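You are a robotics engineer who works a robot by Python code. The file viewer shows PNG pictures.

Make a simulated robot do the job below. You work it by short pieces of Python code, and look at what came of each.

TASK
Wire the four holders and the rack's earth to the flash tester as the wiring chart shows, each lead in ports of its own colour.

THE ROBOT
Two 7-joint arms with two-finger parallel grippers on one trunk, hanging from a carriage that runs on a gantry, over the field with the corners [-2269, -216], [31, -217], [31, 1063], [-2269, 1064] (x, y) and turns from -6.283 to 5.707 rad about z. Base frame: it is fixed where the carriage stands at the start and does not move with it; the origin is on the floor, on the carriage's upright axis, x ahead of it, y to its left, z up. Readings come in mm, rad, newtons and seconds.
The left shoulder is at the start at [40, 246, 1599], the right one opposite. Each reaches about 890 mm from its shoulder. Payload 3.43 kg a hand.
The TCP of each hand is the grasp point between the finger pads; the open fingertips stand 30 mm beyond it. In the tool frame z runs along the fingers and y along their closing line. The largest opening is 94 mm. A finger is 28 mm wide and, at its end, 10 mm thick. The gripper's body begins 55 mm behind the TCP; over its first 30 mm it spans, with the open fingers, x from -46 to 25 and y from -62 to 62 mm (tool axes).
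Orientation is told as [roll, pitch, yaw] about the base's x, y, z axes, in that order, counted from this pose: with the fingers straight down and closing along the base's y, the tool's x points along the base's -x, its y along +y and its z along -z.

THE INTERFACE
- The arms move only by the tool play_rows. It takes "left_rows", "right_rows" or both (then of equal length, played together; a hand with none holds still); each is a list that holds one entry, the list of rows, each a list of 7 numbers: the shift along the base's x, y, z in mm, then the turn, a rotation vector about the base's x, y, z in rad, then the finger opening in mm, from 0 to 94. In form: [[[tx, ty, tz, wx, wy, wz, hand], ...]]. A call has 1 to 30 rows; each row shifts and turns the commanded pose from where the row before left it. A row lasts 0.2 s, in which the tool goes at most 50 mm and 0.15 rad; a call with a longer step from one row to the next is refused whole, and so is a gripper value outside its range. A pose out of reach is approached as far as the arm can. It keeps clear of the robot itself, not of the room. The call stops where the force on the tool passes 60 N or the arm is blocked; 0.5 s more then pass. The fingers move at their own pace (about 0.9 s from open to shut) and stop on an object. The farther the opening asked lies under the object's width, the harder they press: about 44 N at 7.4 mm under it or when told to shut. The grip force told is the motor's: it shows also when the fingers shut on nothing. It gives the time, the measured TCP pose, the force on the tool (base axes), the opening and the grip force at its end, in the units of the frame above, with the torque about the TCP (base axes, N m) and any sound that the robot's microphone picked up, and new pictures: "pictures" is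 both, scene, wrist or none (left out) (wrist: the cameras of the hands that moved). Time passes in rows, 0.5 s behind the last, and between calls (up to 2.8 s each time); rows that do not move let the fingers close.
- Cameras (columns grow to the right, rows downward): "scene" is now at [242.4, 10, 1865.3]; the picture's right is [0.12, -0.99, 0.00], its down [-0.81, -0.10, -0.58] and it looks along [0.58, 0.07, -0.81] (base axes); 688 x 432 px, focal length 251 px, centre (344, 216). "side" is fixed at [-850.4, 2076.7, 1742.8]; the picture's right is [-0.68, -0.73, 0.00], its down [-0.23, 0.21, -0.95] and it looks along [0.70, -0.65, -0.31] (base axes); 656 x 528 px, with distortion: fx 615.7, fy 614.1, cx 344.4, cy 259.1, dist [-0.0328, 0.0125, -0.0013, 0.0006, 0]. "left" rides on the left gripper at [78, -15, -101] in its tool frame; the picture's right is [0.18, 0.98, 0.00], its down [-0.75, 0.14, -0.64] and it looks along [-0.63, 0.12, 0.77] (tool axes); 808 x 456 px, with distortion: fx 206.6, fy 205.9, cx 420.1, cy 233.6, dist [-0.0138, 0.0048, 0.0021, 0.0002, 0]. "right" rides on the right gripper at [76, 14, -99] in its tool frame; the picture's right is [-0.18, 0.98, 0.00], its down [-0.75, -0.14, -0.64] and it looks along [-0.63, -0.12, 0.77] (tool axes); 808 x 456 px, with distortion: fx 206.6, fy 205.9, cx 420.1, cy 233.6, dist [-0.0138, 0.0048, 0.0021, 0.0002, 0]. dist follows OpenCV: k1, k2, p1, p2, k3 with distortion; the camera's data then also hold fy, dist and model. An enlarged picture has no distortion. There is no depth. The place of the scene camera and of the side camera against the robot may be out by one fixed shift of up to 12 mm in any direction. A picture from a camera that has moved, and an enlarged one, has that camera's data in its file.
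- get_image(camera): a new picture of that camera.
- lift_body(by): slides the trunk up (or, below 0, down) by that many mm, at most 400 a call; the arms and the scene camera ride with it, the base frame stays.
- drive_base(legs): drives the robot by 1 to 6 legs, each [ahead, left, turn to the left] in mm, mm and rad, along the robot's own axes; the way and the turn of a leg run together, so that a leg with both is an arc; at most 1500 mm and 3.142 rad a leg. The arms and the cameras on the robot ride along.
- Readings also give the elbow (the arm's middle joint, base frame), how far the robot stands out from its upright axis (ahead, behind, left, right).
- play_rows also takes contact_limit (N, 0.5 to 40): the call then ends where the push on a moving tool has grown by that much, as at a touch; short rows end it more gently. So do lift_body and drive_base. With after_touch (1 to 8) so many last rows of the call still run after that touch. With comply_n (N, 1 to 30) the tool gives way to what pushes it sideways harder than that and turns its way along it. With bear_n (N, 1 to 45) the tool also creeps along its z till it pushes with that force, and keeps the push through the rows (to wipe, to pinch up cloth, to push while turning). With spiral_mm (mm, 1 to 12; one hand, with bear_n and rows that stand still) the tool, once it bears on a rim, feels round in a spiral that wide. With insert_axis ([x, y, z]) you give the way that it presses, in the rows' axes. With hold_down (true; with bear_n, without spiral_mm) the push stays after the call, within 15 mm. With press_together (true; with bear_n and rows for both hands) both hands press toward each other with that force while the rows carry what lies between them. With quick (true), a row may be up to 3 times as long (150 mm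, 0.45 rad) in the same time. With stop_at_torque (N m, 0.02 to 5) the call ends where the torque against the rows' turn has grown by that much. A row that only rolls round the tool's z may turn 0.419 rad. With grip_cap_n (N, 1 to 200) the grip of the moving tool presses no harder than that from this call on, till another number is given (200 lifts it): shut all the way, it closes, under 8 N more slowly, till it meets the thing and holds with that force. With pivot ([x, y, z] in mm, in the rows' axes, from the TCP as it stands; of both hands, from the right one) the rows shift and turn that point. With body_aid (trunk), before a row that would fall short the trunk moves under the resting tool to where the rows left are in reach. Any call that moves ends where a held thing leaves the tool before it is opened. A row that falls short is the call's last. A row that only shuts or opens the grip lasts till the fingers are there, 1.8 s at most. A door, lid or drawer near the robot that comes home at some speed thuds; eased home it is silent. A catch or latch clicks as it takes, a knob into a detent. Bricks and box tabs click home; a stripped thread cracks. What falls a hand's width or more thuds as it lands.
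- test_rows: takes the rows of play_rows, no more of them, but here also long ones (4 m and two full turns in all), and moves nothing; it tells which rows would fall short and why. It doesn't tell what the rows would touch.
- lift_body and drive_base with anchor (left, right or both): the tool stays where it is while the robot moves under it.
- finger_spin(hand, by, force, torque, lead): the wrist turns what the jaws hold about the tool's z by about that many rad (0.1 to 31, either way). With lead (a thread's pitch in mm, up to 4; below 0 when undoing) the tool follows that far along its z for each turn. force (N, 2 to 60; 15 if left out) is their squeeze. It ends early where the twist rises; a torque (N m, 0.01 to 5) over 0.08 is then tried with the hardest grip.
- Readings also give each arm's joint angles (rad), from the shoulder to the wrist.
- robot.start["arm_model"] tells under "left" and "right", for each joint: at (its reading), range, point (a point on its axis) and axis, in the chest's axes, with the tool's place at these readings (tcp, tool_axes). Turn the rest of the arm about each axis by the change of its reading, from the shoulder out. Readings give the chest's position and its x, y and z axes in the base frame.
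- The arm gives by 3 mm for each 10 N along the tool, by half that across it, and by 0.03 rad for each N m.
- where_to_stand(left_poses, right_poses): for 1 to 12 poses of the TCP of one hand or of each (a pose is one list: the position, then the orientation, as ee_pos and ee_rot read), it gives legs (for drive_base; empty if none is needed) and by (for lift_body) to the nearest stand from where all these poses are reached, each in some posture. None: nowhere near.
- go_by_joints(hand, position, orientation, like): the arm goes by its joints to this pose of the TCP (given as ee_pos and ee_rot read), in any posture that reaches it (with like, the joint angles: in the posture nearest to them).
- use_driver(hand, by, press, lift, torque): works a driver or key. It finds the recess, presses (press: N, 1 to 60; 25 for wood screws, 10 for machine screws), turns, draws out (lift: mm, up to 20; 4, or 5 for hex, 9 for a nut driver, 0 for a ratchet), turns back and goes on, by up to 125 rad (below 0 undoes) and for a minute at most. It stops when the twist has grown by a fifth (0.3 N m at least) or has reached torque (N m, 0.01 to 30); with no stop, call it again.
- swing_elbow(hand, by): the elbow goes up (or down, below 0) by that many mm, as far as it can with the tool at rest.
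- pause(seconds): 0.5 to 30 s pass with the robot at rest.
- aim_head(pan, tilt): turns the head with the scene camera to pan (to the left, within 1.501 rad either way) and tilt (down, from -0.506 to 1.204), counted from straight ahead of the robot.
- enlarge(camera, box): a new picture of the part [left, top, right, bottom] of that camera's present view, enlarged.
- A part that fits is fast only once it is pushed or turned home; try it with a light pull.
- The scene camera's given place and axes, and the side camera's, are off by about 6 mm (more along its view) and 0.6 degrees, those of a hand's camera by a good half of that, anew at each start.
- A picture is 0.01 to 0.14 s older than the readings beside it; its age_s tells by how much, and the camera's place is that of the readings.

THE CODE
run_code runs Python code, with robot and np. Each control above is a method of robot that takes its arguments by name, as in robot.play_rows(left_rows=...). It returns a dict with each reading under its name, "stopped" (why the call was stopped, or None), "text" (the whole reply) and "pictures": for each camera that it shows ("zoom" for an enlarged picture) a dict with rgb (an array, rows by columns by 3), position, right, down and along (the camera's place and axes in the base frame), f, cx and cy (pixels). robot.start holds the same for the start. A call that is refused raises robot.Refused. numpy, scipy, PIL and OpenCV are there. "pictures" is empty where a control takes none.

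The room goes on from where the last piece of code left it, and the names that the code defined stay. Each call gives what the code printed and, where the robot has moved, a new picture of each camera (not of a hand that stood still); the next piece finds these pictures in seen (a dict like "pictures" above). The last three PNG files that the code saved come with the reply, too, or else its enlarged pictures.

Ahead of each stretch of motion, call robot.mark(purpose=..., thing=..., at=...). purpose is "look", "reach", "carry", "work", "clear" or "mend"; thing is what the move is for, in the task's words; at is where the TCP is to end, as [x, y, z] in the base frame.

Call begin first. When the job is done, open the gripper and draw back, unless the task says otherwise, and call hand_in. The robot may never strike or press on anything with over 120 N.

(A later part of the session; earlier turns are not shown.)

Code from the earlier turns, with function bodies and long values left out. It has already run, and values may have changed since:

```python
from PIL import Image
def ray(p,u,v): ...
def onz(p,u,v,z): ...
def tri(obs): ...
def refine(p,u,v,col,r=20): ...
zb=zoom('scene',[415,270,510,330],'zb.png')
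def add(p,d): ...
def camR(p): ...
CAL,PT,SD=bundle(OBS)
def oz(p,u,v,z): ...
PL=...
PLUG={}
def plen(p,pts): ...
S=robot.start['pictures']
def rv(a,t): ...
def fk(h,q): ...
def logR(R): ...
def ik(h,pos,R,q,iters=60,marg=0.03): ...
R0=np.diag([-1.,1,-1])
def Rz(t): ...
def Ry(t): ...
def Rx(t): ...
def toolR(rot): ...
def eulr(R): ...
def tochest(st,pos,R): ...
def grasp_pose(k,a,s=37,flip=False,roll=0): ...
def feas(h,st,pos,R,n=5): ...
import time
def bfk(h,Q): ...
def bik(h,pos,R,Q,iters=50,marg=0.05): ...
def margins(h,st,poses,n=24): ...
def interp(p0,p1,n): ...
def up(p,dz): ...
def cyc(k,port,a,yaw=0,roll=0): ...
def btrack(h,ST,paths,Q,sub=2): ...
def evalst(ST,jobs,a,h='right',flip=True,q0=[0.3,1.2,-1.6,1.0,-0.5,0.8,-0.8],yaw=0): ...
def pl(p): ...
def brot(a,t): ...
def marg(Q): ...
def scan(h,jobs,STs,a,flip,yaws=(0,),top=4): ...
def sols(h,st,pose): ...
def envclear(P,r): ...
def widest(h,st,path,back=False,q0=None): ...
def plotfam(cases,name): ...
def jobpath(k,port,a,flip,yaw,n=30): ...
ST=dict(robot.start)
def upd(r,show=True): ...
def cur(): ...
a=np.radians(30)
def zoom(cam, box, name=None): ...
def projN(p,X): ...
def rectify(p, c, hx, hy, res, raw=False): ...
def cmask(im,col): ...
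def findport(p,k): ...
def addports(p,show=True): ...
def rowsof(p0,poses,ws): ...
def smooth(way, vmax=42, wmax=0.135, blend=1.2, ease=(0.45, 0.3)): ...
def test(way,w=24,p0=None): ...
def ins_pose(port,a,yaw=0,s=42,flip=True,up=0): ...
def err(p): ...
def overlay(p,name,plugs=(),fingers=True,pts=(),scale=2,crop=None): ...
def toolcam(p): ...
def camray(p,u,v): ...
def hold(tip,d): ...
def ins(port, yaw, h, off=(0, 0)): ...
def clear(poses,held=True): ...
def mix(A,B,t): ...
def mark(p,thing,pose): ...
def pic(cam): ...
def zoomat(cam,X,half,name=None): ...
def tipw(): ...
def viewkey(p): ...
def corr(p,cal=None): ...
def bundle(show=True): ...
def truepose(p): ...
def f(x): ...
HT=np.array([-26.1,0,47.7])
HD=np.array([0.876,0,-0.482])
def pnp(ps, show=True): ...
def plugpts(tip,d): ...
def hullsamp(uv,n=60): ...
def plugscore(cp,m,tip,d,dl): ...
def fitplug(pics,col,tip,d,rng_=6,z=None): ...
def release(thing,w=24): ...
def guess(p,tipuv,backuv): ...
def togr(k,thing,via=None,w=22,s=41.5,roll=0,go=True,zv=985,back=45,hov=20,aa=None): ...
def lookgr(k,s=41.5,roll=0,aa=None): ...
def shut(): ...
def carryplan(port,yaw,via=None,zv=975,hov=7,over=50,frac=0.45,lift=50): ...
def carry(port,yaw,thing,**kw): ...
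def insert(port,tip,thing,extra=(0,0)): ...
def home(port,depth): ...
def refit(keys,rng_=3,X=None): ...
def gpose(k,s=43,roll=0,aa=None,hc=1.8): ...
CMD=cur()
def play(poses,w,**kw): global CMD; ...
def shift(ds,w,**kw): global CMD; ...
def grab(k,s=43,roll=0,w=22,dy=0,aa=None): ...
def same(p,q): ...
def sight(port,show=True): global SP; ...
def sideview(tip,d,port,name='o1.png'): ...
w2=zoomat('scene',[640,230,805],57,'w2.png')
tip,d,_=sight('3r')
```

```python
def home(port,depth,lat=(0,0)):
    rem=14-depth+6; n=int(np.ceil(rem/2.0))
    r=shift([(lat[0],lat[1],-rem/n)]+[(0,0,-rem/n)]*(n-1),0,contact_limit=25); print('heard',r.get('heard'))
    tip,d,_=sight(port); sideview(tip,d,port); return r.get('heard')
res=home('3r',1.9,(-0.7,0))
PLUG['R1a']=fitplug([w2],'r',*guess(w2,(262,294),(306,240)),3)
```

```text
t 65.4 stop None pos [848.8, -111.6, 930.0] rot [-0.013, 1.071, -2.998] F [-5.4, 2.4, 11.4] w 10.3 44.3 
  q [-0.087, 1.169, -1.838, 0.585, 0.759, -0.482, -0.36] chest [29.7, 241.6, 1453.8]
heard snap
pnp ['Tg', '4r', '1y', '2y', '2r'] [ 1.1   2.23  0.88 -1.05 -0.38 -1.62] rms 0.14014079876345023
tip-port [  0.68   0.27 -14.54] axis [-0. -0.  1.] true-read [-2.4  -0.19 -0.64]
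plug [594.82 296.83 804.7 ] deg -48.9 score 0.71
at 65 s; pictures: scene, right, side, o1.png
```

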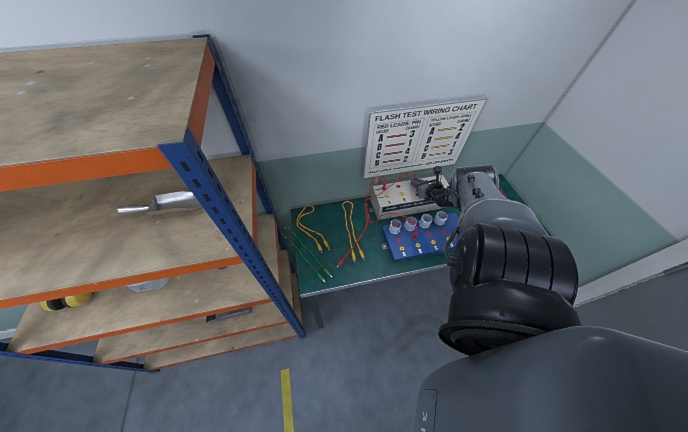

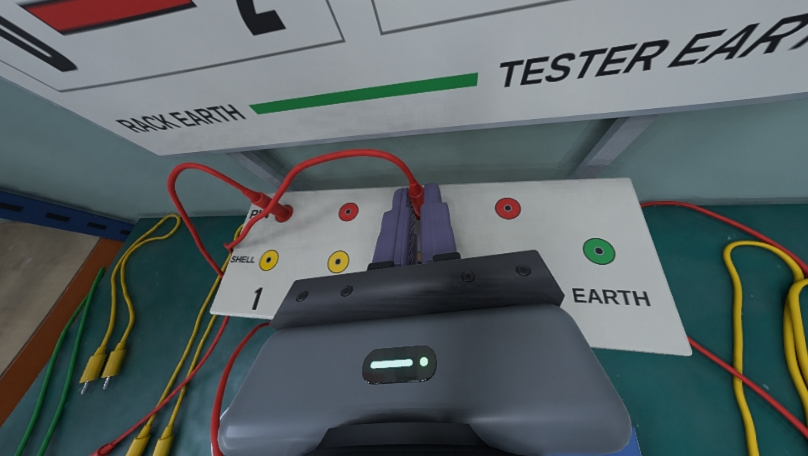

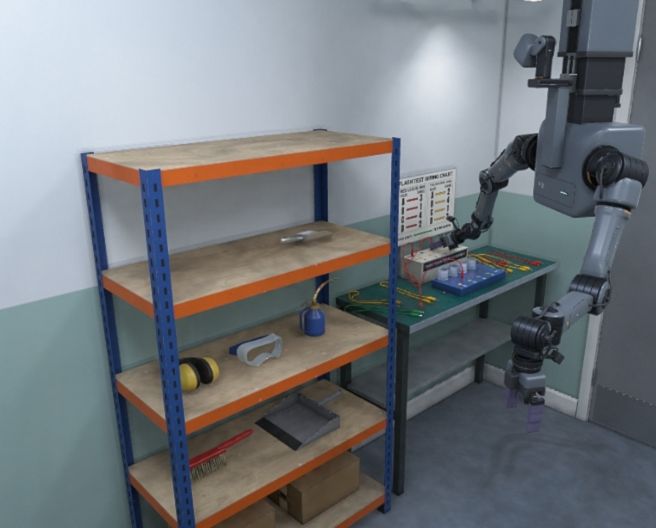

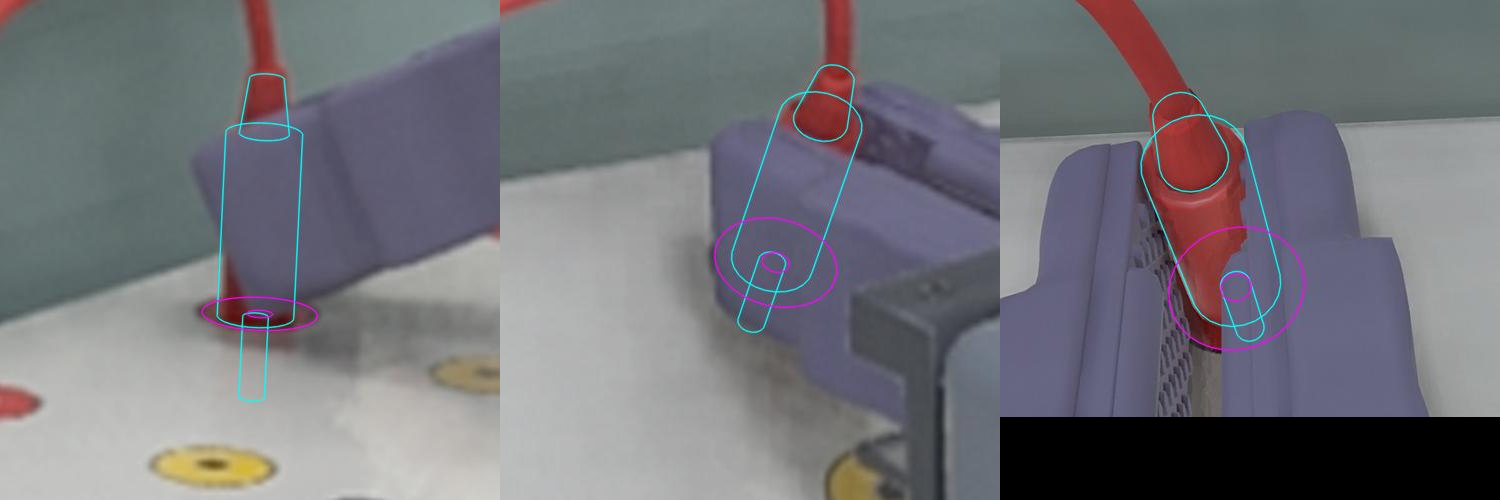

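```python
def release(thing,w=24):
    global CMD
    F=np.array(ST['right_contact_force']); mark('clear',thing,cur())
    dz=float(np.clip(F[2]*0.36,0,10)); CMD=None
    return upd(robot.play_rows(right_rows=[[[0,0,dz,0,0,0,0],[0,0,0,0,0,0,w]]]))
def lookgr(k):
    w1=zoomat('right',PLUG[k][0]+PLUG[k][1]*30,70); w2=zoomat('scene',PLUG[k][0]+PLUG[k][1]*30,57)
    print('hand ',end=''); A=fitplug([w1],k[0].lower(),*PLUG[k],3)
    print('scene ',end=''); B=fitplug([w2],k[0].lower(),*PLUG[k],3)
    overlay(w1,'tmp1.jpg',[A],scale=1); overlay(w2,'tmp2.jpg',[B],scale=1)
    im=Image.new('RGB',(1496,455)); im.paste(Image.open('tmp1.jpg'),(0,0)); im.paste(Image.open('tmp2.jpg'),(808,0)); im.save('o1.png')
    return A,B
r=release('red lead')
w2=zoomat('scene',PLUG['R1a'][0],57); PLUG['R1a']=fitplug([w2],'r',*PLUG['R1a'],3)
g=togr('R1a','red lead',via=[670,110,1020],s=43,back=60)
if g is not None: A,B=lookgr('R1a')
```

```text
t 66.4 stop None pos [849.1, -111.8, 930.4] rot [0.0, 1.058, -2.987] F [-0.2, -0.1, 0.2] w 24.2 0.0 
  q [-0.08, 1.182, -1.84, 0.602, 0.754, -0.473, -0.37] chest [29.7, 241.6, 1453.7]
plug [594.52 296.6  804.7 ] deg -49.0 score 0.71
18 {'bench': (23, 15), 'tester': (54, 0)} every row is in reach
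t 70.5 stop None pos [622.8, 260.6, 851.9] rot [0.008, -0.519, 2.28] F [0.6, -0.1, -0.6] w 22.5 0.0 
  q [0.367, 1.197, -1.222, 1.173, -0.581, 0.464, 0.227] chest [29.0, 242.1, 1452.4]
(array([-1.8 , -1.37, -1.58]), array([-8.01,  2.25, -2.02]))
hand plug [595.66 298.1  804.7 ] deg -49.2 score 0.74
scene plug [594.39 296.56 804.7 ] deg -48.9 score 0.59
at 70 s; pictures: scene, right, side, o1.png
```

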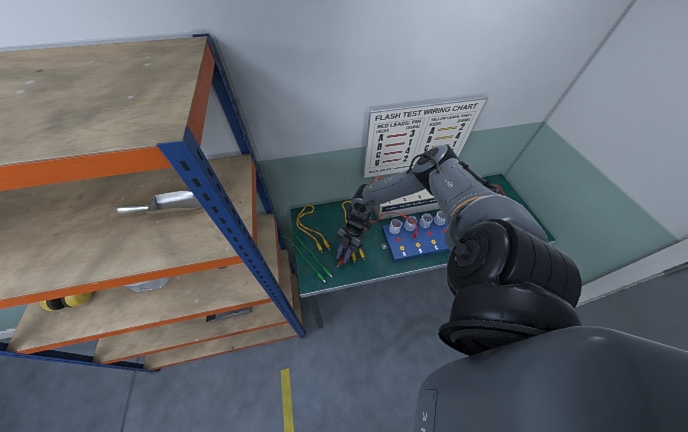

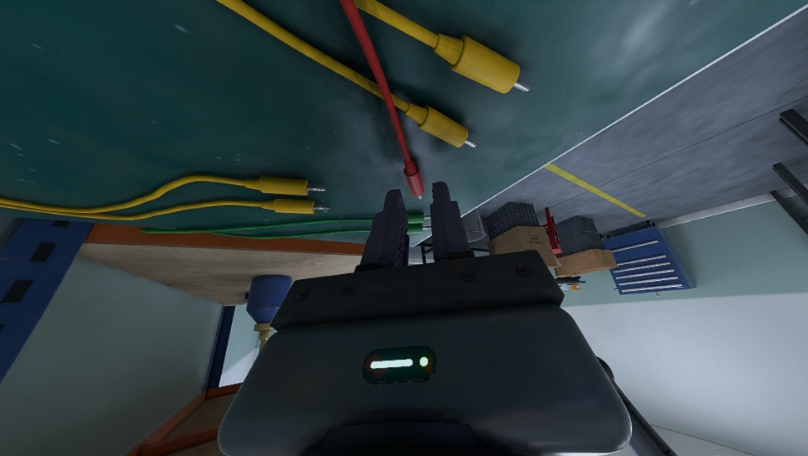

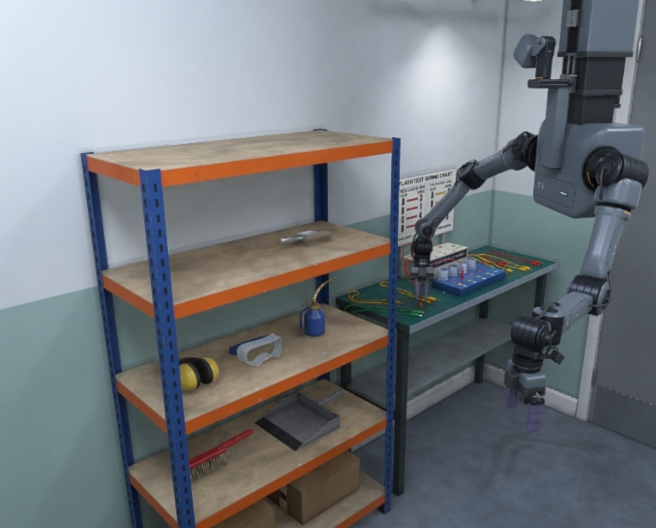

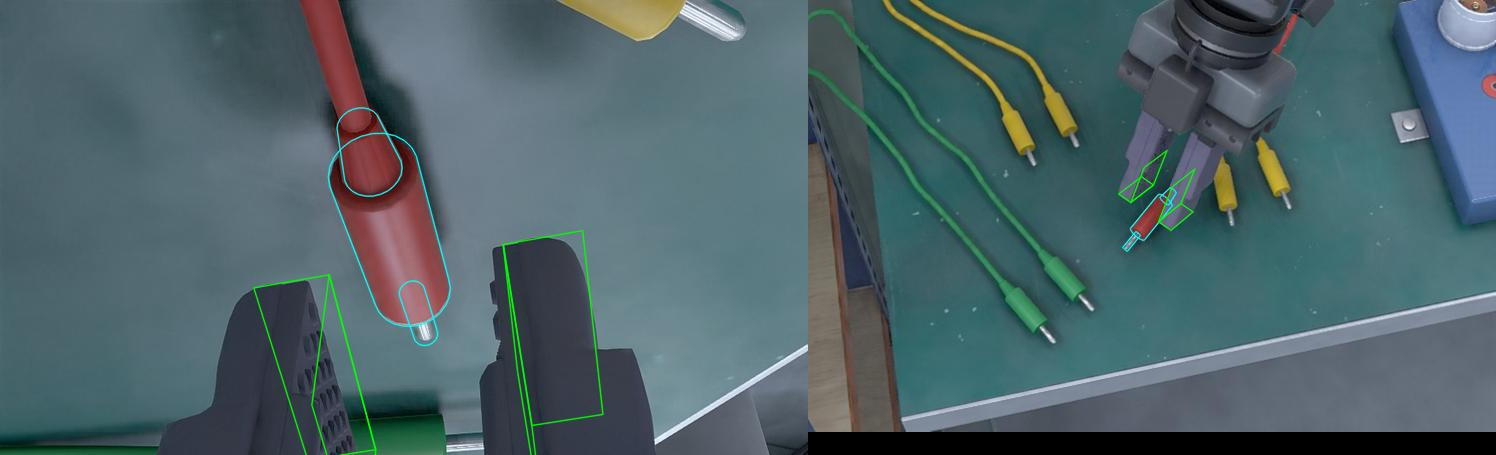

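```python
def ins(port,yaw,h,off=None):
    if off is None: off=(1.8,-0.5) if PT[port][0]>750 else (1.0,-0.3)
    ang=np.arctan2(HD[0],-HD[2])
    R=Rz(yaw)@Ry(-ang)@R0@Rz(np.pi)
    return PT[port]+np.r_[off,h]-R@HT,R
HD=np.array([0.872,0,-0.4895])
if grab('R1a'):
    out=carry('Ar',0.0,'red lead',via=[600,150,940],frac=0.5,hov=8)
    if out: tip,d=out
```

```text
plug [595.66 298.1  804.7 ] deg -49.2 score 0.74
t 73.0 stop stopped in row 10 (right hand): the force on the tool changed by as much as was asked; the commanded pose now lies on the row's line, as far along as the tool got pos [622.3, 262.3, 833.1] rot [-0.001, -0.523, 2.282] F [0.2, -0.5, 0.6] w 22.7 0.0 
  q [0.367, 1.14, -1.234, 1.091, -0.569, 0.483, 0.199] chest [29.0, 242.1, 1452.3]
err (array([-1.86,  0.46, -0.38]), array([ 0.11, -1.05, -2.84]))
t 73.7 stop None pos [622.5, 262.5, 833.3] rot [-0.003, -0.523, 2.282] F [0.1, 0.1, 0.4] w 10.3 43.9 
  q [0.367, 1.14, -1.234, 1.091, -0.567, 0.483, 0.199] chest [29.0, 242.1, 1452.4]
Ar 0.0 17 {'rack': (42, 12), 'holders': (29, 12)} every row is in reach
t 77.6 stop None pos [617.8, 26.2, 888.9] rot [0.005, 1.059, -3.138] F [0.1, -0.1, -0.4] w 10.3 44.1 
  q [-0.15, 1.147, -1.62, 1.475, 1.323, -1.016, -1.36] chest [28.9, 242.1, 1452.4]
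(array([ 0.41, -1.86,  0.72]), array([-2.45,  0.27, -0.77]))
pnp ['Cy', 'Dy', 'Eg', 'Cr', 'Dr'] [ 1.85  2.45  0.31 -1.44 -0.32  0.43] rms 0.1086587844336999
tip-port [-0.29 -1.49  7.04] axis [0. 0. 1.] true-read [-1.7   0.87 -1.68]
at 78 s; pictures: scene, right, side, w1.png, o1.png
```

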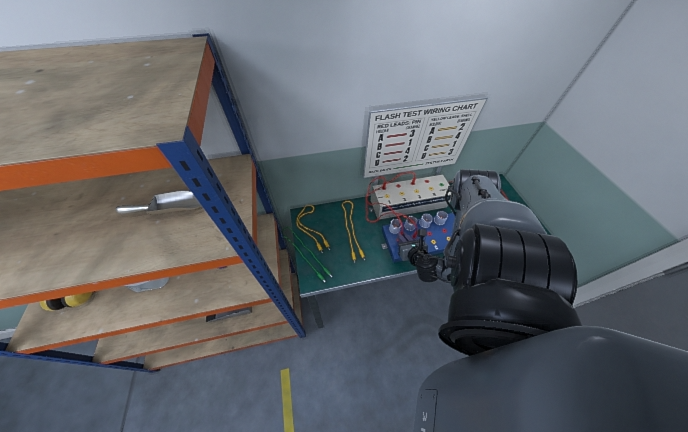

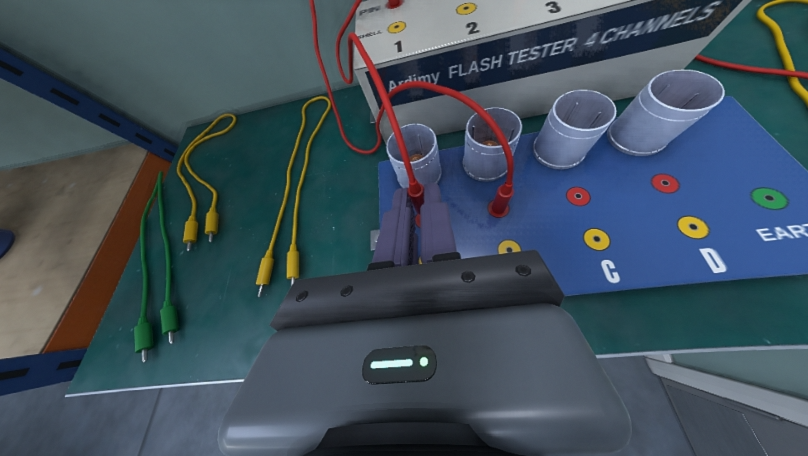

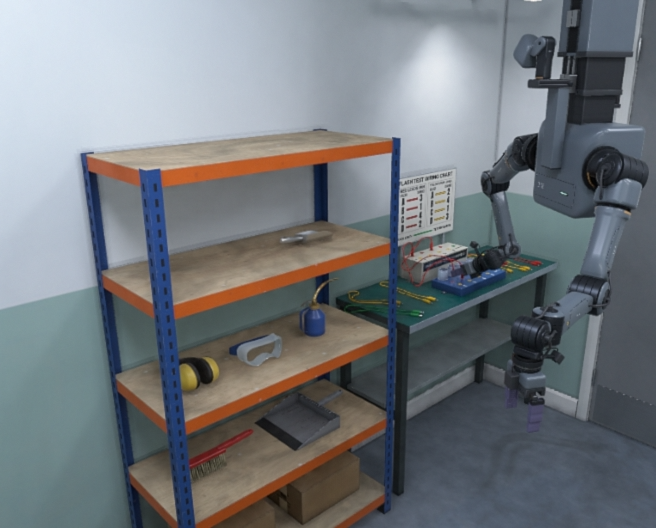

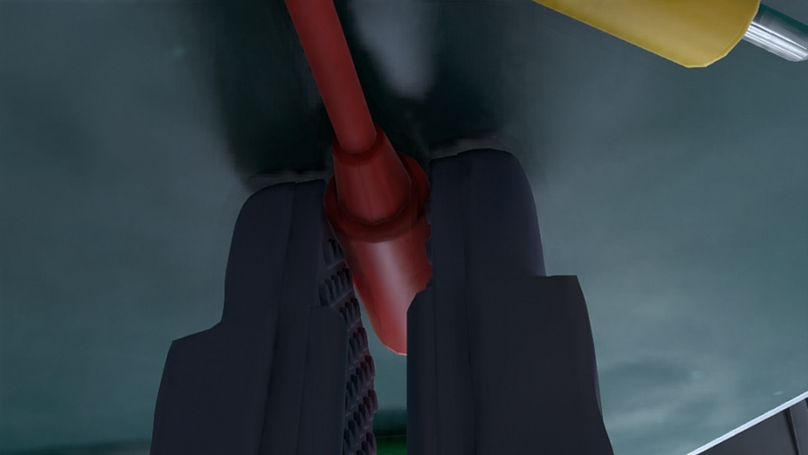

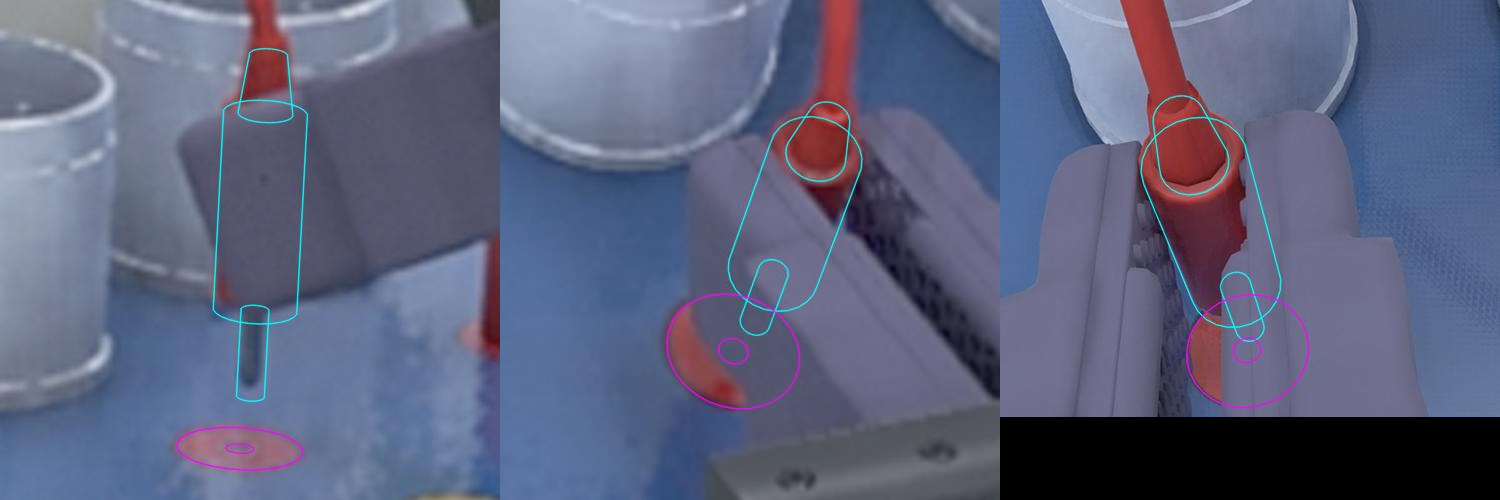

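```python
def insert(port,tip,thing,extra=(0,0),dh=0):
    e=PT[port]-tip; e[:2]+=extra; h=-e[2]+dh; mark('work',thing,(cur()[0]+e+[0,0,-14],0))
    d1=max(h-3,0.5); z0=cur()[0][2]
    rows=[(e[0]*0.6,e[1]*0.6,-d1*0.5),(e[0]*0.4,e[1]*0.4,-d1*0.5)]+[(0,0,-1.5)]*6
    r=shift(rows,0,contact_limit=7); depth=z0-cur()[0][2]-h; print('depth',round(depth,1))
    if r['stopped'] and depth<1.5:
        print('STOPPED SHALLOW'); tip,d,_=sight(port); sideview(tip,d,port); return False
    return home(port,depth)
res=insert('Ar',tip,'red lead',dh=2)
```

```text
t 79.6 stop None pos [618.6, 28.6, 873.7] rot [0.01, 1.063, -3.136] F [-1.4, -1.5, 2.8] w 10.3 44.4 
  q [-0.122, 1.108, -1.644, 1.414, 1.283, -1.026, -1.314] chest [28.9, 241.9, 1451.9]
depth 6.2
t 81.2 stop None pos [618.9, 28.0, 865.5] rot [0.001, 1.075, 3.139] F [-8.4, -0.6, 23.8] w 10.3 44.1 
  q [-0.124, 1.077, -1.639, 1.365, 1.274, -1.025, -1.299] chest [30.3, 241.1, 1452.5]
heard snap
pnp ['By', 'Cy', 'Dy', 'Cr', 'Dr'] [ 2.11  3.01  0.7  -1.47 -0.61 -2.36] rms 0.3617007178841714
tip-port [  0.39   0.02 -16.02] axis [-0.01  0.    1.  ] true-read [-2.79  0.61 -1.77]
at 81 s; pictures: scene, right, side, o1.png
```

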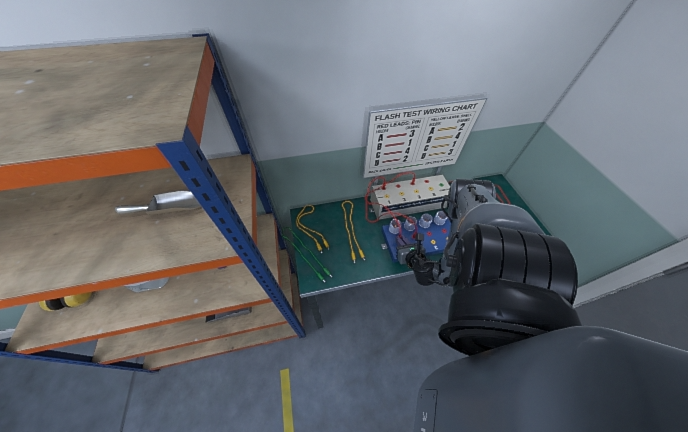

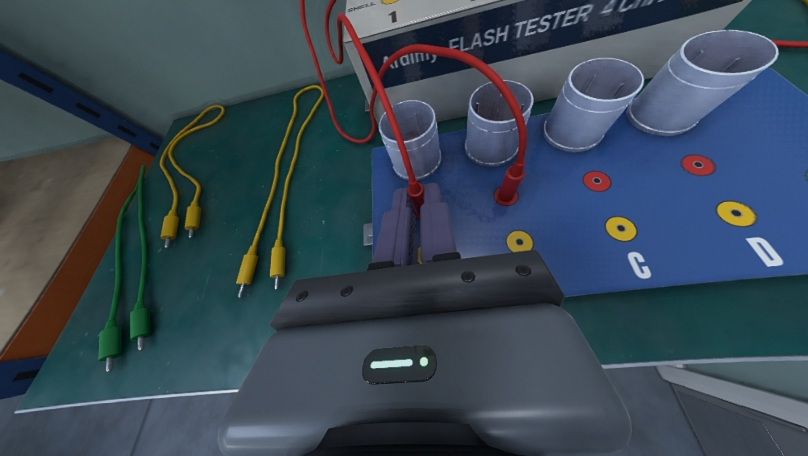

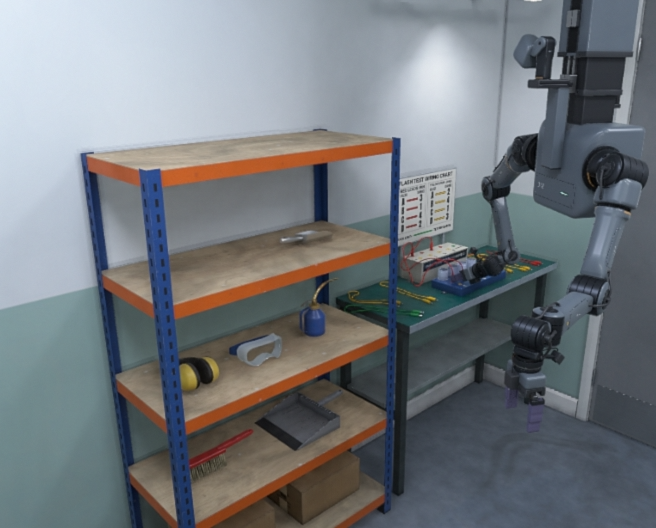

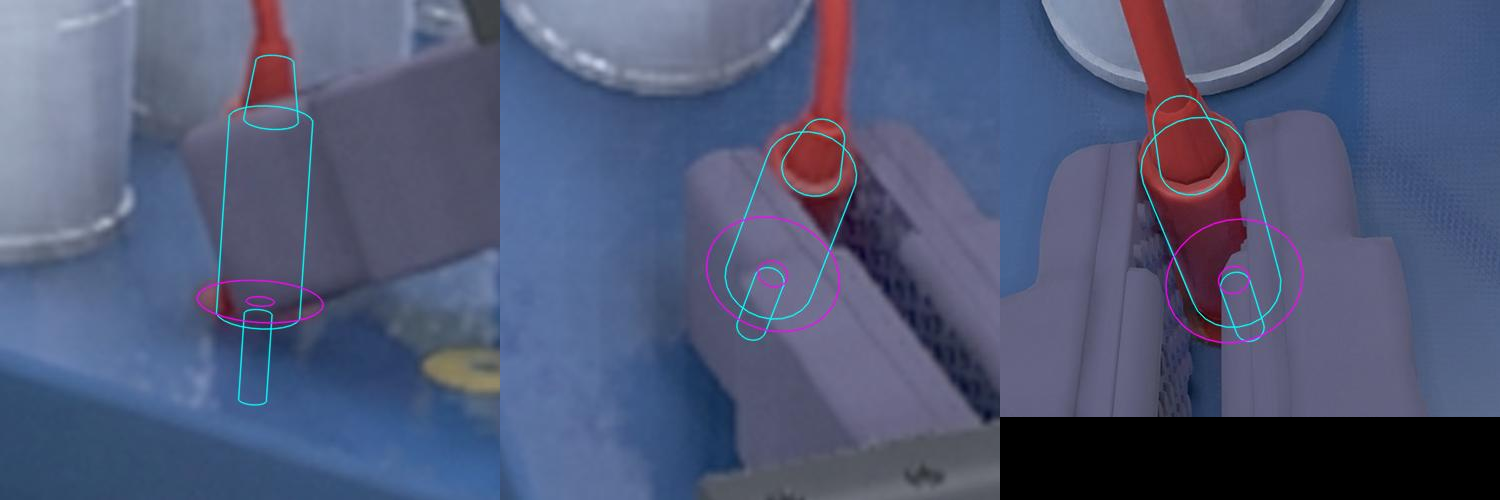

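```python
r=release('red lead'); print(ST['right_elbow'])
S2=pic('scene')
print('wall corner',tri([(corr(S['scene']),535.5,205.5),(corr(S['side']),496,190),(corr(S2),544,122.5)]))
for k,(p,*px) in PL.items():
    if k[:2] in('Y3','R3','Y4','R4'):
        print(k,end=' '); PLUG[k]=fitplug([zb],k[0].lower(),*guess(zb,px[0],px[3]),3)
def jobpath(k,port,a,flip,yaw,n=24):
    g=gpose(k); i=ins(port,yaw,-14)
    return [g]+interp(g,up(g,70),4)+interp(up(g,70),up(i,70),n)+interp(up(i,70),i,3)
t0=time.time()
J2=[('R3b','Dr'),('R4b','Cr'),('R4a','4r'),('Y4b','By'),('Y3a','1y'),('Y3b','Cy'),('R3a','2r')]
res=scan('right',J2,[(29,y,z,hd) for y in (-210,-150,-90) for z in (1300,1350,1400) for hd in (0.85,1.04,1.25)],a,True,(0.0,0.35),10)
print(time.time()-t0)
```

```text
t 82.1 stop None pos [618.5, 30.9, 867.8] rot [0.014, 1.057, -3.134] F [0.2, 0.4, 0.3] w 24.3 0.0 
  q [-0.124, 1.103, -1.634, 1.398, 1.25, -1.023, -1.293] chest [29.1, 243.2, 1451.1]
[498.0, -16.8, 1272.6]
wall corner (array([ 925.53, -676.59, 1096.02]), [5.8, 9.2, 4.9])
Y3a plug [ 585.1  -316.28  804.7 ] deg -18.4 score 0.69
Y3b plug [ 574.88 -346.63  804.7 ] deg -18.3 score 0.68
R3a plug [ 650.33 -403.03  804.7 ] deg 4.6 score 0.7
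R3b plug [ 652.89 -434.72  804.7 ] deg 4.3 score 0.71
Y4a plug [ 539.27 -411.03  804.7 ] deg -6.3 score 0.68
Y4b plug [ 535.85 -442.88  804.7 ] deg -6.2 score 0.68
R4a plug [ 545.06 -524.61  804.7 ] deg -3.6 score 0.71
R4b plug [ 543.09 -556.76  804.7 ] deg -3.1 score 0.72
right 30 True (29, -150, 1350, 1.04) [0.13 0.29 0.58 0.22 0.61 0.24 0.21] [0.35, 0.35, 0.0, 0.0, 0.35, 0.0, 0.0]
right 30 True (29, -210, 1350, 0.85) [0.11 0.2  0.21 0.11 0.35 0.19 0.19] [0.35, 0.0, 0.35, 0.35, 0.35, 0.35, 0.0]
right 30 True (29, -150, 1400, 1.04) [0.09 0.37 0.69 0.27 0.31 0.3  0.38] [0.35, 0.35, 0.35, 0.0, 0.35, 0.0, 0.35]
right 30 True (29, -210, 1400, 0.85) [0.07 0.23 0.22 0.24 0.44 0.38 0.08] [0.0, 0.0, 0.35, 0.35, 0.0, 0.35, 0.35]
right 30 True (29, -150, 1400, 0.85) [0.06 0.4  0.29 0.37 0.47 0.38 0.09] [0.35, 0.0, 0.35, 0.35, 0.35, 0.35, 0.0]
right 30 True (29, -90, 1350, 0.85) [0.04 0.21 0.21 0.28 0.15 0.24 0.11] [0.35, 0.35, 0.35, 0.0, 0.0, 0.35, 0.0]
11.241436243057251
at 82 s; pictures: scene, right, side
```

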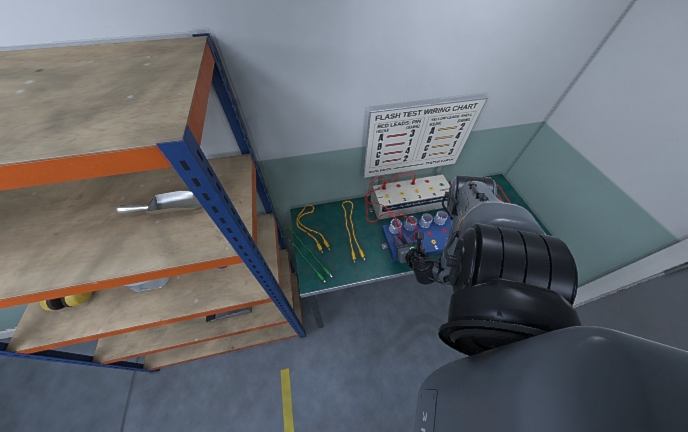

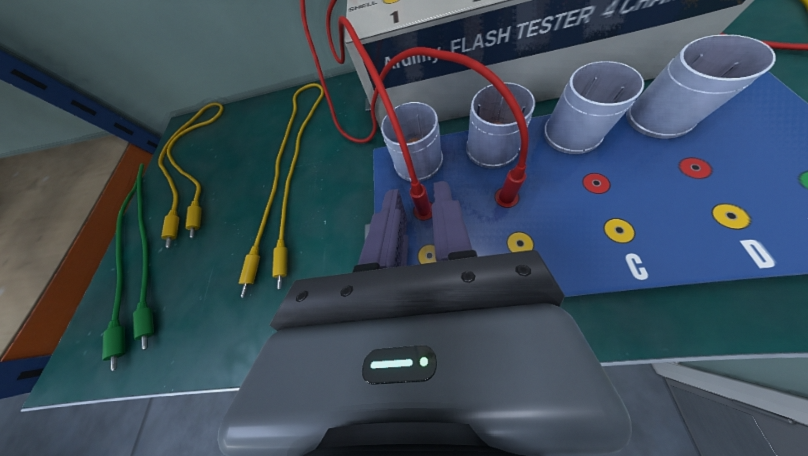

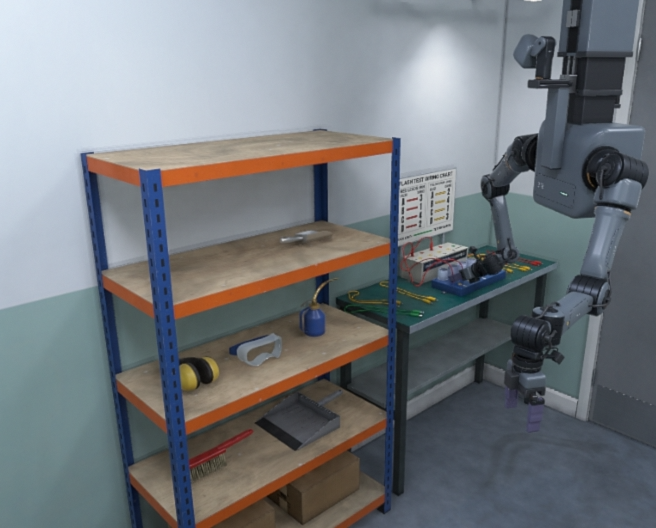

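```python
g=gpose('R4a'); c=cur(); DY=-392
b=(c[0]-50*c[1][:,2]+[0,0,20],c[1]); e=(np.array([g[0][0],g[0][1]-DY,1000.]),g[1])
ps=smooth([c,b,(np.array([560,-30,985.]),mix(c[1],g[1],0.45)),e]); t=test(ps); print(len(ps),clear(ps,False),t)
if t=='every row is in reach':
    mark('reach','red lead',g); r=play(ps,[24,24,24]+[22]*(len(ps)-3)); print(ST['right_elbow'],ST['stands out'])
    t_,R_,P_,A_=fk('right',ST['right_joint angles']); print(P_@np.array(ST['chest axes'])+ST['chest position'])
```

```text
15 {'bench': (56, 0), 'rack': (21, 0), 'holders': (34, 0)} every row is in reach
t 85.7 stop None pos [592.2, -134.7, 1000.3] rot [-0.005, -0.521, 3.078] F [0.6, 1.2, 0.2] w 22.4 0.1 
  q [-0.494, 1.754, -1.295, 1.323, -0.003, 0.888, -0.469] chest [29.2, 243.2, 1450.8]
[564.7, -0.8, 1475.0] [509.0, 94.0, 615.0, 818.0]
[[ 198.81  189.98 1450.8 ]
 [ 261.75  153.02 1450.8 ]
 [ 352.35  109.96 1467.09]
 [ 565.25    1.15 1474.97]
 [ 666.23 -112.75 1234.4 ]
 [ 686.64 -141.38 1164.58]
 [ 659.3  -139.42 1116.9 ]]
at 86 s; pictures: scene, right, side
```

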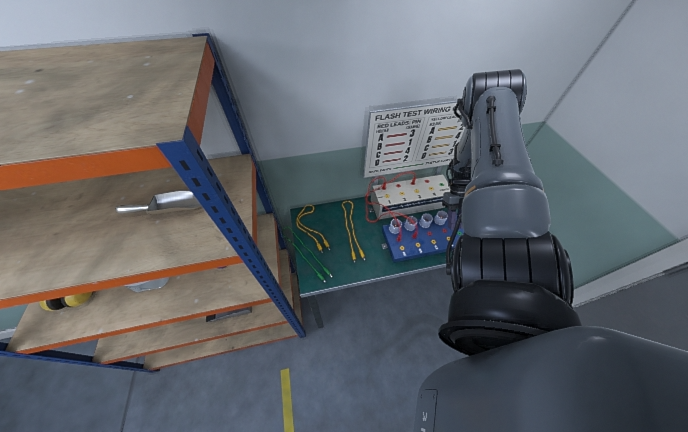

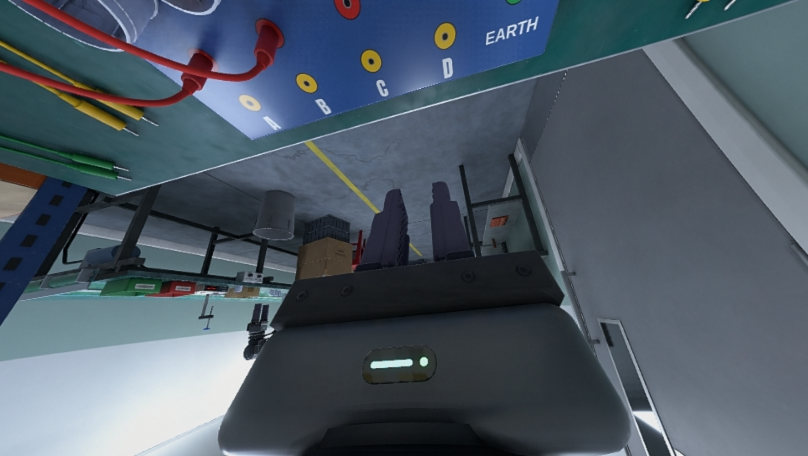

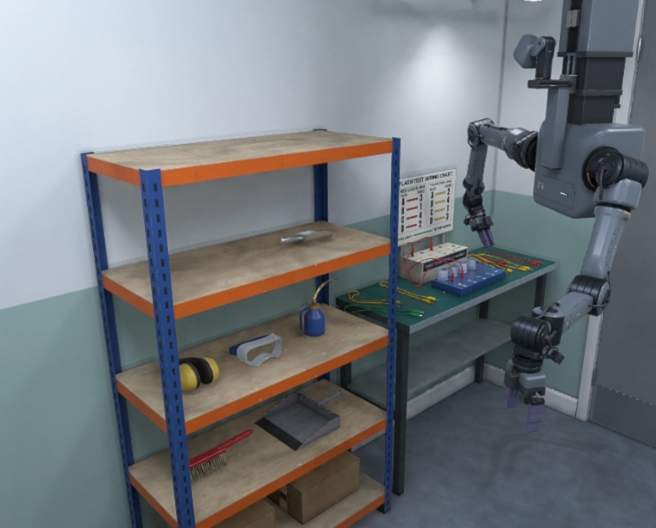

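```python
D=Rz(-1.041)@np.array([-1.,DY,0])
r=upd(robot.drive_base(legs=[[float(D[0]),float(D[1]),0]])); print(r['robot x, y, heading'])
r=upd(robot.lift_body(by=-55)); CMD=None
g=gpose('R4a'); c=cur()
ps=smooth([c,up(g,70),up(g,20)]); t=test(ps+[g]); print(len(ps),clear(ps,False),t)
for yaw in (0.3,0):
    i=ins('4r',yaw,-18); g2=gpose('R4b'); i2=ins('Cr',yaw,-18)
    print(test([g,up(g,60),up(i,90),i,up(i,90),up(g2,90),g2,up(g2,60),up(i2,90),i2]))
if t=='every row is in reach':
    play(ps,22); print(ST['right_elbow']); A,B=lookgr('R4a')
```

```text
t 88.4 stop None pos [593.4, -531.2, 1000.8] rot [-0.004, -0.52, 3.081] F [0.3, -0.5, -0.4] w 22.4 0.0 
  q [-0.494, 1.754, -1.293, 1.323, -0.003, 0.887, -0.471] chest [30.8, -156.4, 1450.9]
[28.8, -155.4, 1.047]
t 89.7 stop None pos [594.5, -532.2, 944.2] rot [-0.004, -0.52, 3.081] F [0.7, -0.3, -0.5] w 22.4 0.0 
  q [-0.492, 1.754, -1.293, 1.323, -0.005, 0.887, -0.471] chest [30.0, -157.6, 1397.6]
4 {'bench': (23, 3)} every row is in reach
every row is in reach
every row is in reach
t 91.0 stop None pos [587.2, -528.9, 853.2] rot [-0.006, -0.52, 3.081] F [-0.3, 0.9, 0.6] w 22.4 0.1 
  q [-0.401, 1.443, -1.091, 1.014, -0.489, 0.85, -0.812] chest [30.0, -157.6, 1397.6]
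[540.9, -424.9, 1325.0]
hand plug [ 545.65 -522.78  804.7 ] deg -4.7 score 0.7
scene plug [ 544.62 -524.58  804.7 ] deg -2.7 score 0.45
at 91 s; pictures: scene, right, left, side, o1.png
```

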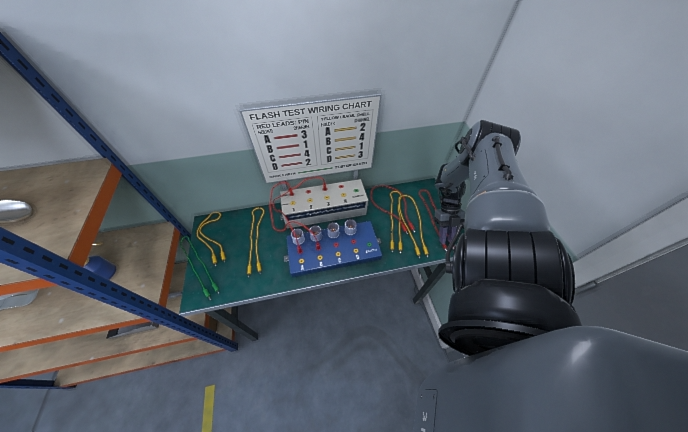

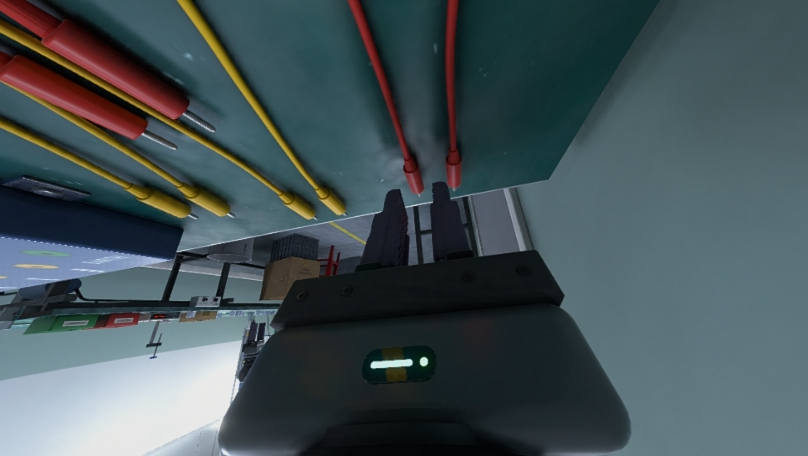

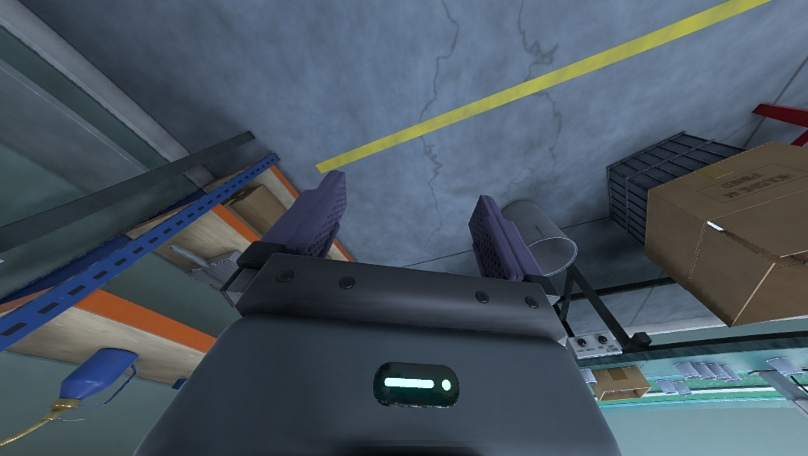

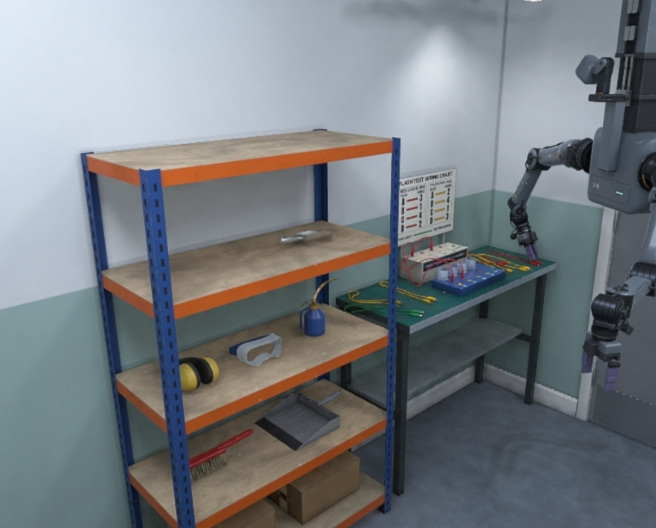

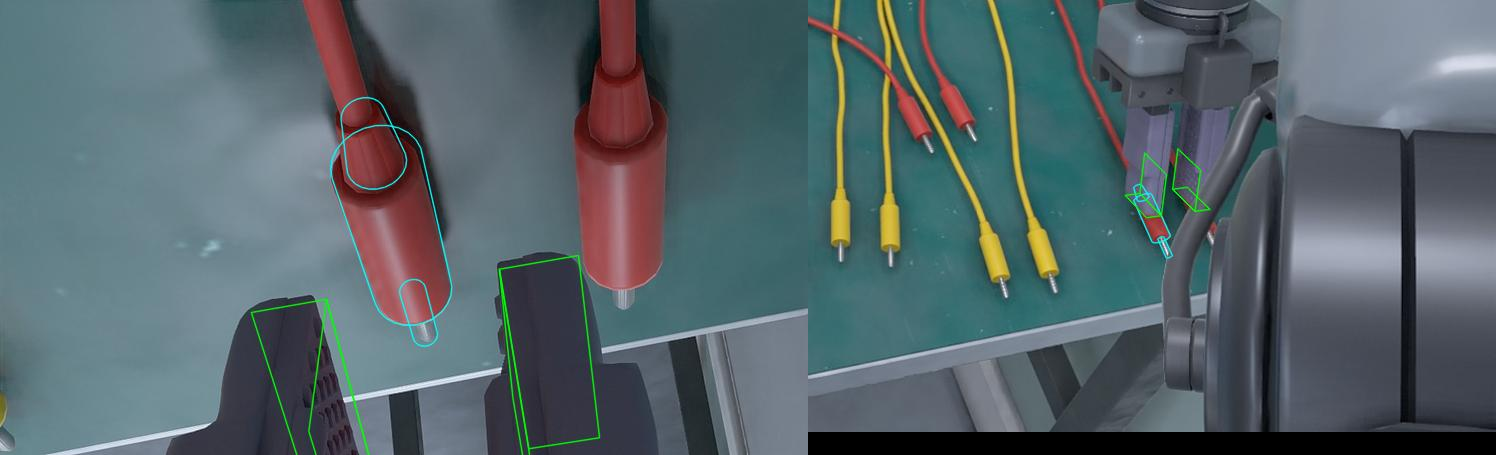

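```python
if grab('R4a'):
    out=carry('4r',0.2,'red lead',via=[700,-400,985],frac=0.4,hov=8,over=60)
    if out: tip,d=out
```

```text
plug [ 545.63 -522.77  804.7 ] deg -4.8 score 0.7
t 93.7 stop stopped in row 11 (right hand): the force on the tool changed by as much as was asked; the commanded pose now lies on the row's line, as far along as the tool got pos [593.7, -526.1, 832.3] rot [0.006, -0.531, 3.069] F [0.2, -1.0, -0.5] w 22.4 0.1 
  q [-0.216, 1.339, -1.196, 0.848, -0.648, 0.873, -0.93] chest [29.9, -157.6, 1397.6]
err (array([ 2.88,  1.01, -1.18]), array([-4.63,  7.76,  3.04]))
t 94.5 stop None pos [593.8, -526.1, 832.4] rot [0.006, -0.531, 3.069] F [0.3, -0.1, 0.3] w 10.1 43.8 
  q [-0.216, 1.339, -1.197, 0.848, -0.648, 0.873, -0.93] chest [30.0, -157.6, 1397.6]
4r 0.2 17 {'tester': (42, 12), 'chart': (22, 12), 'wall': (49, 12)} every row is in reach
t 98.2 stop None pos [849.2, -180.5, 952.4] rot [-0.004, 1.067, -2.946] F [-0.4, -0.1, -0.1] w 10.0 44.0 
  q [-0.311, 1.367, -0.571, 1.499, 0.344, -0.705, -1.302] chest [28.5, -156.9, 1398.0]
(array([0.86, 1.17, 0.17]), array([ 3.42, -7.19, -0.91]))
pnp ['1y', '2y', '3y', '2r'] [ 1.28  0.81 -0.67 -0.42 -0.18 -0.98] rms 0.12855125831976194
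tip-port [0.77 0.42 7.89] axis [-0. -0.  1.] true-read [-2.05 -0.29 -0.38]
at 98 s; pictures: scene, right, side, w1.png, o1.png
```

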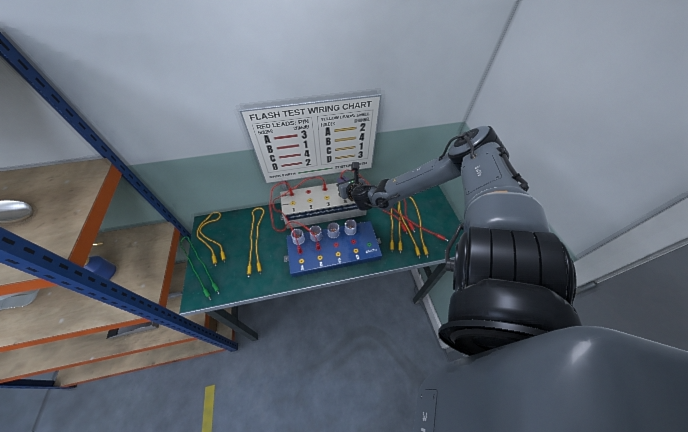

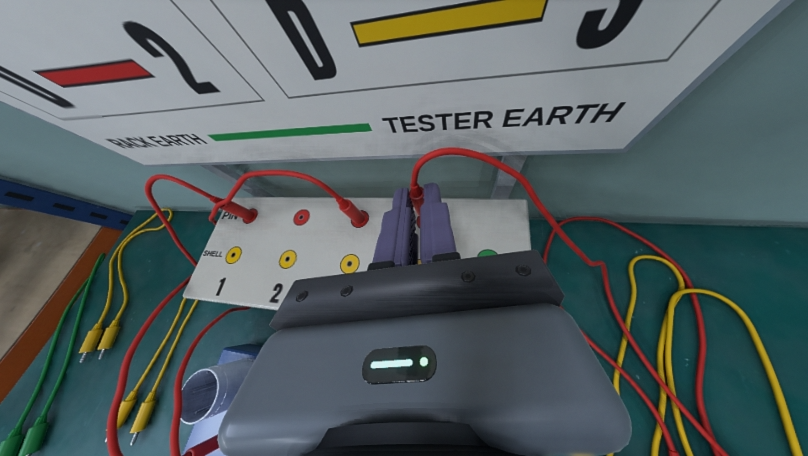

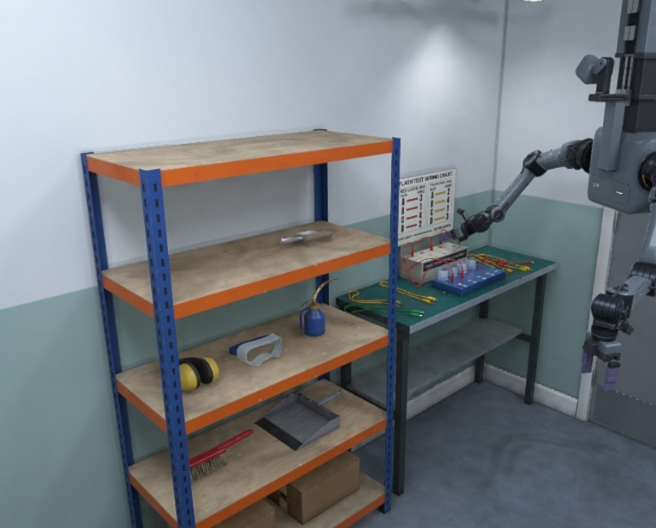

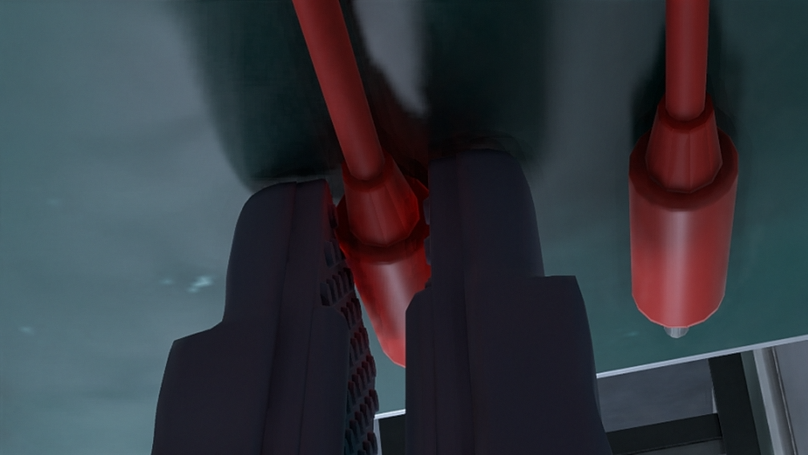

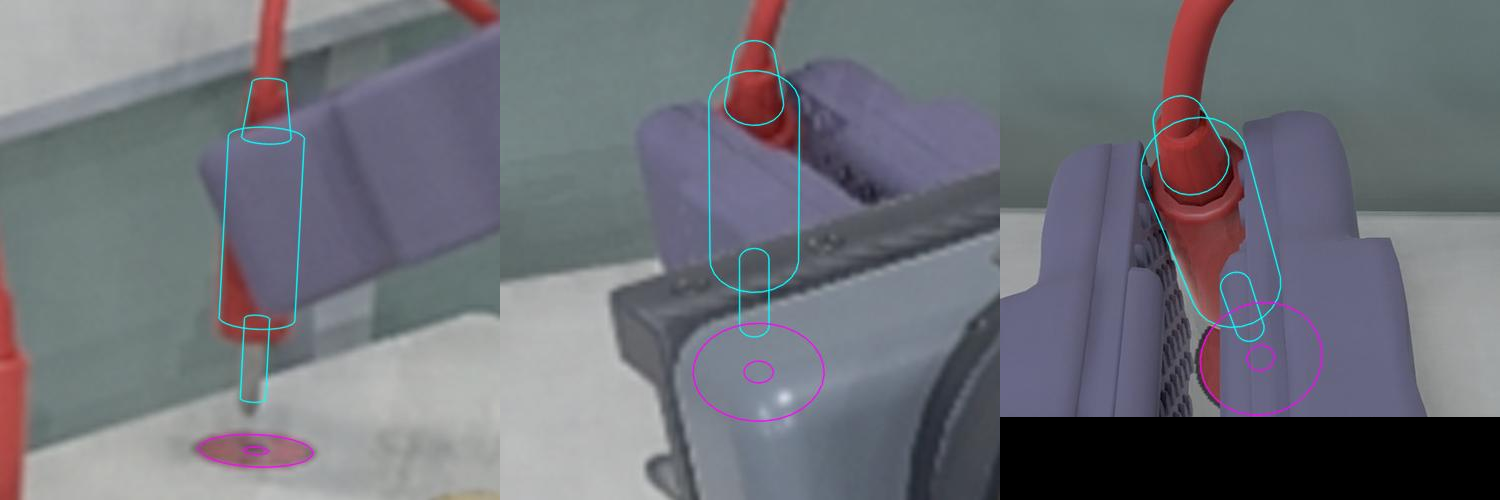

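```python
res=insert('4r',tip,'red lead',extra=(-0.3,-0.2),dh=-2.2)
w2=zoomat('scene',[660,-440,805],57,'w2.png')
```

```text
t 100.5 stop None pos [848.1, -181.6, 943.2] rot [-0.004, 1.068, -2.945] F [-1.9, -0.5, 5.1] w 10.0 44.3 
  q [-0.29, 1.328, -0.585, 1.471, 0.367, -0.691, -1.339] chest [28.8, -157.0, 1398.1]
depth 3.5
t 102.5 stop None pos [848.6, -181.2, 932.5] rot [-0.012, 1.088, -2.954] F [-3.1, -0.6, 16.3] w 10.0 43.6 
  q [-0.26, 1.278, -0.606, 1.426, 0.412, -0.67, -1.391] chest [29.0, -157.5, 1397.2]
heard snap
pnp ['1y', '2y', '3y', '2r'] [ 2.11  2.27 -0.02 -1.23  0.21 -1.49] rms 0.12975947047796527
tip-port [  2.2    0.51 -10.87] axis [-0.03 -0.01  1.  ] true-read [-1.1   0.15  0.03]
at 103 s; pictures: scene, right, side, o1.png, w2.png
```

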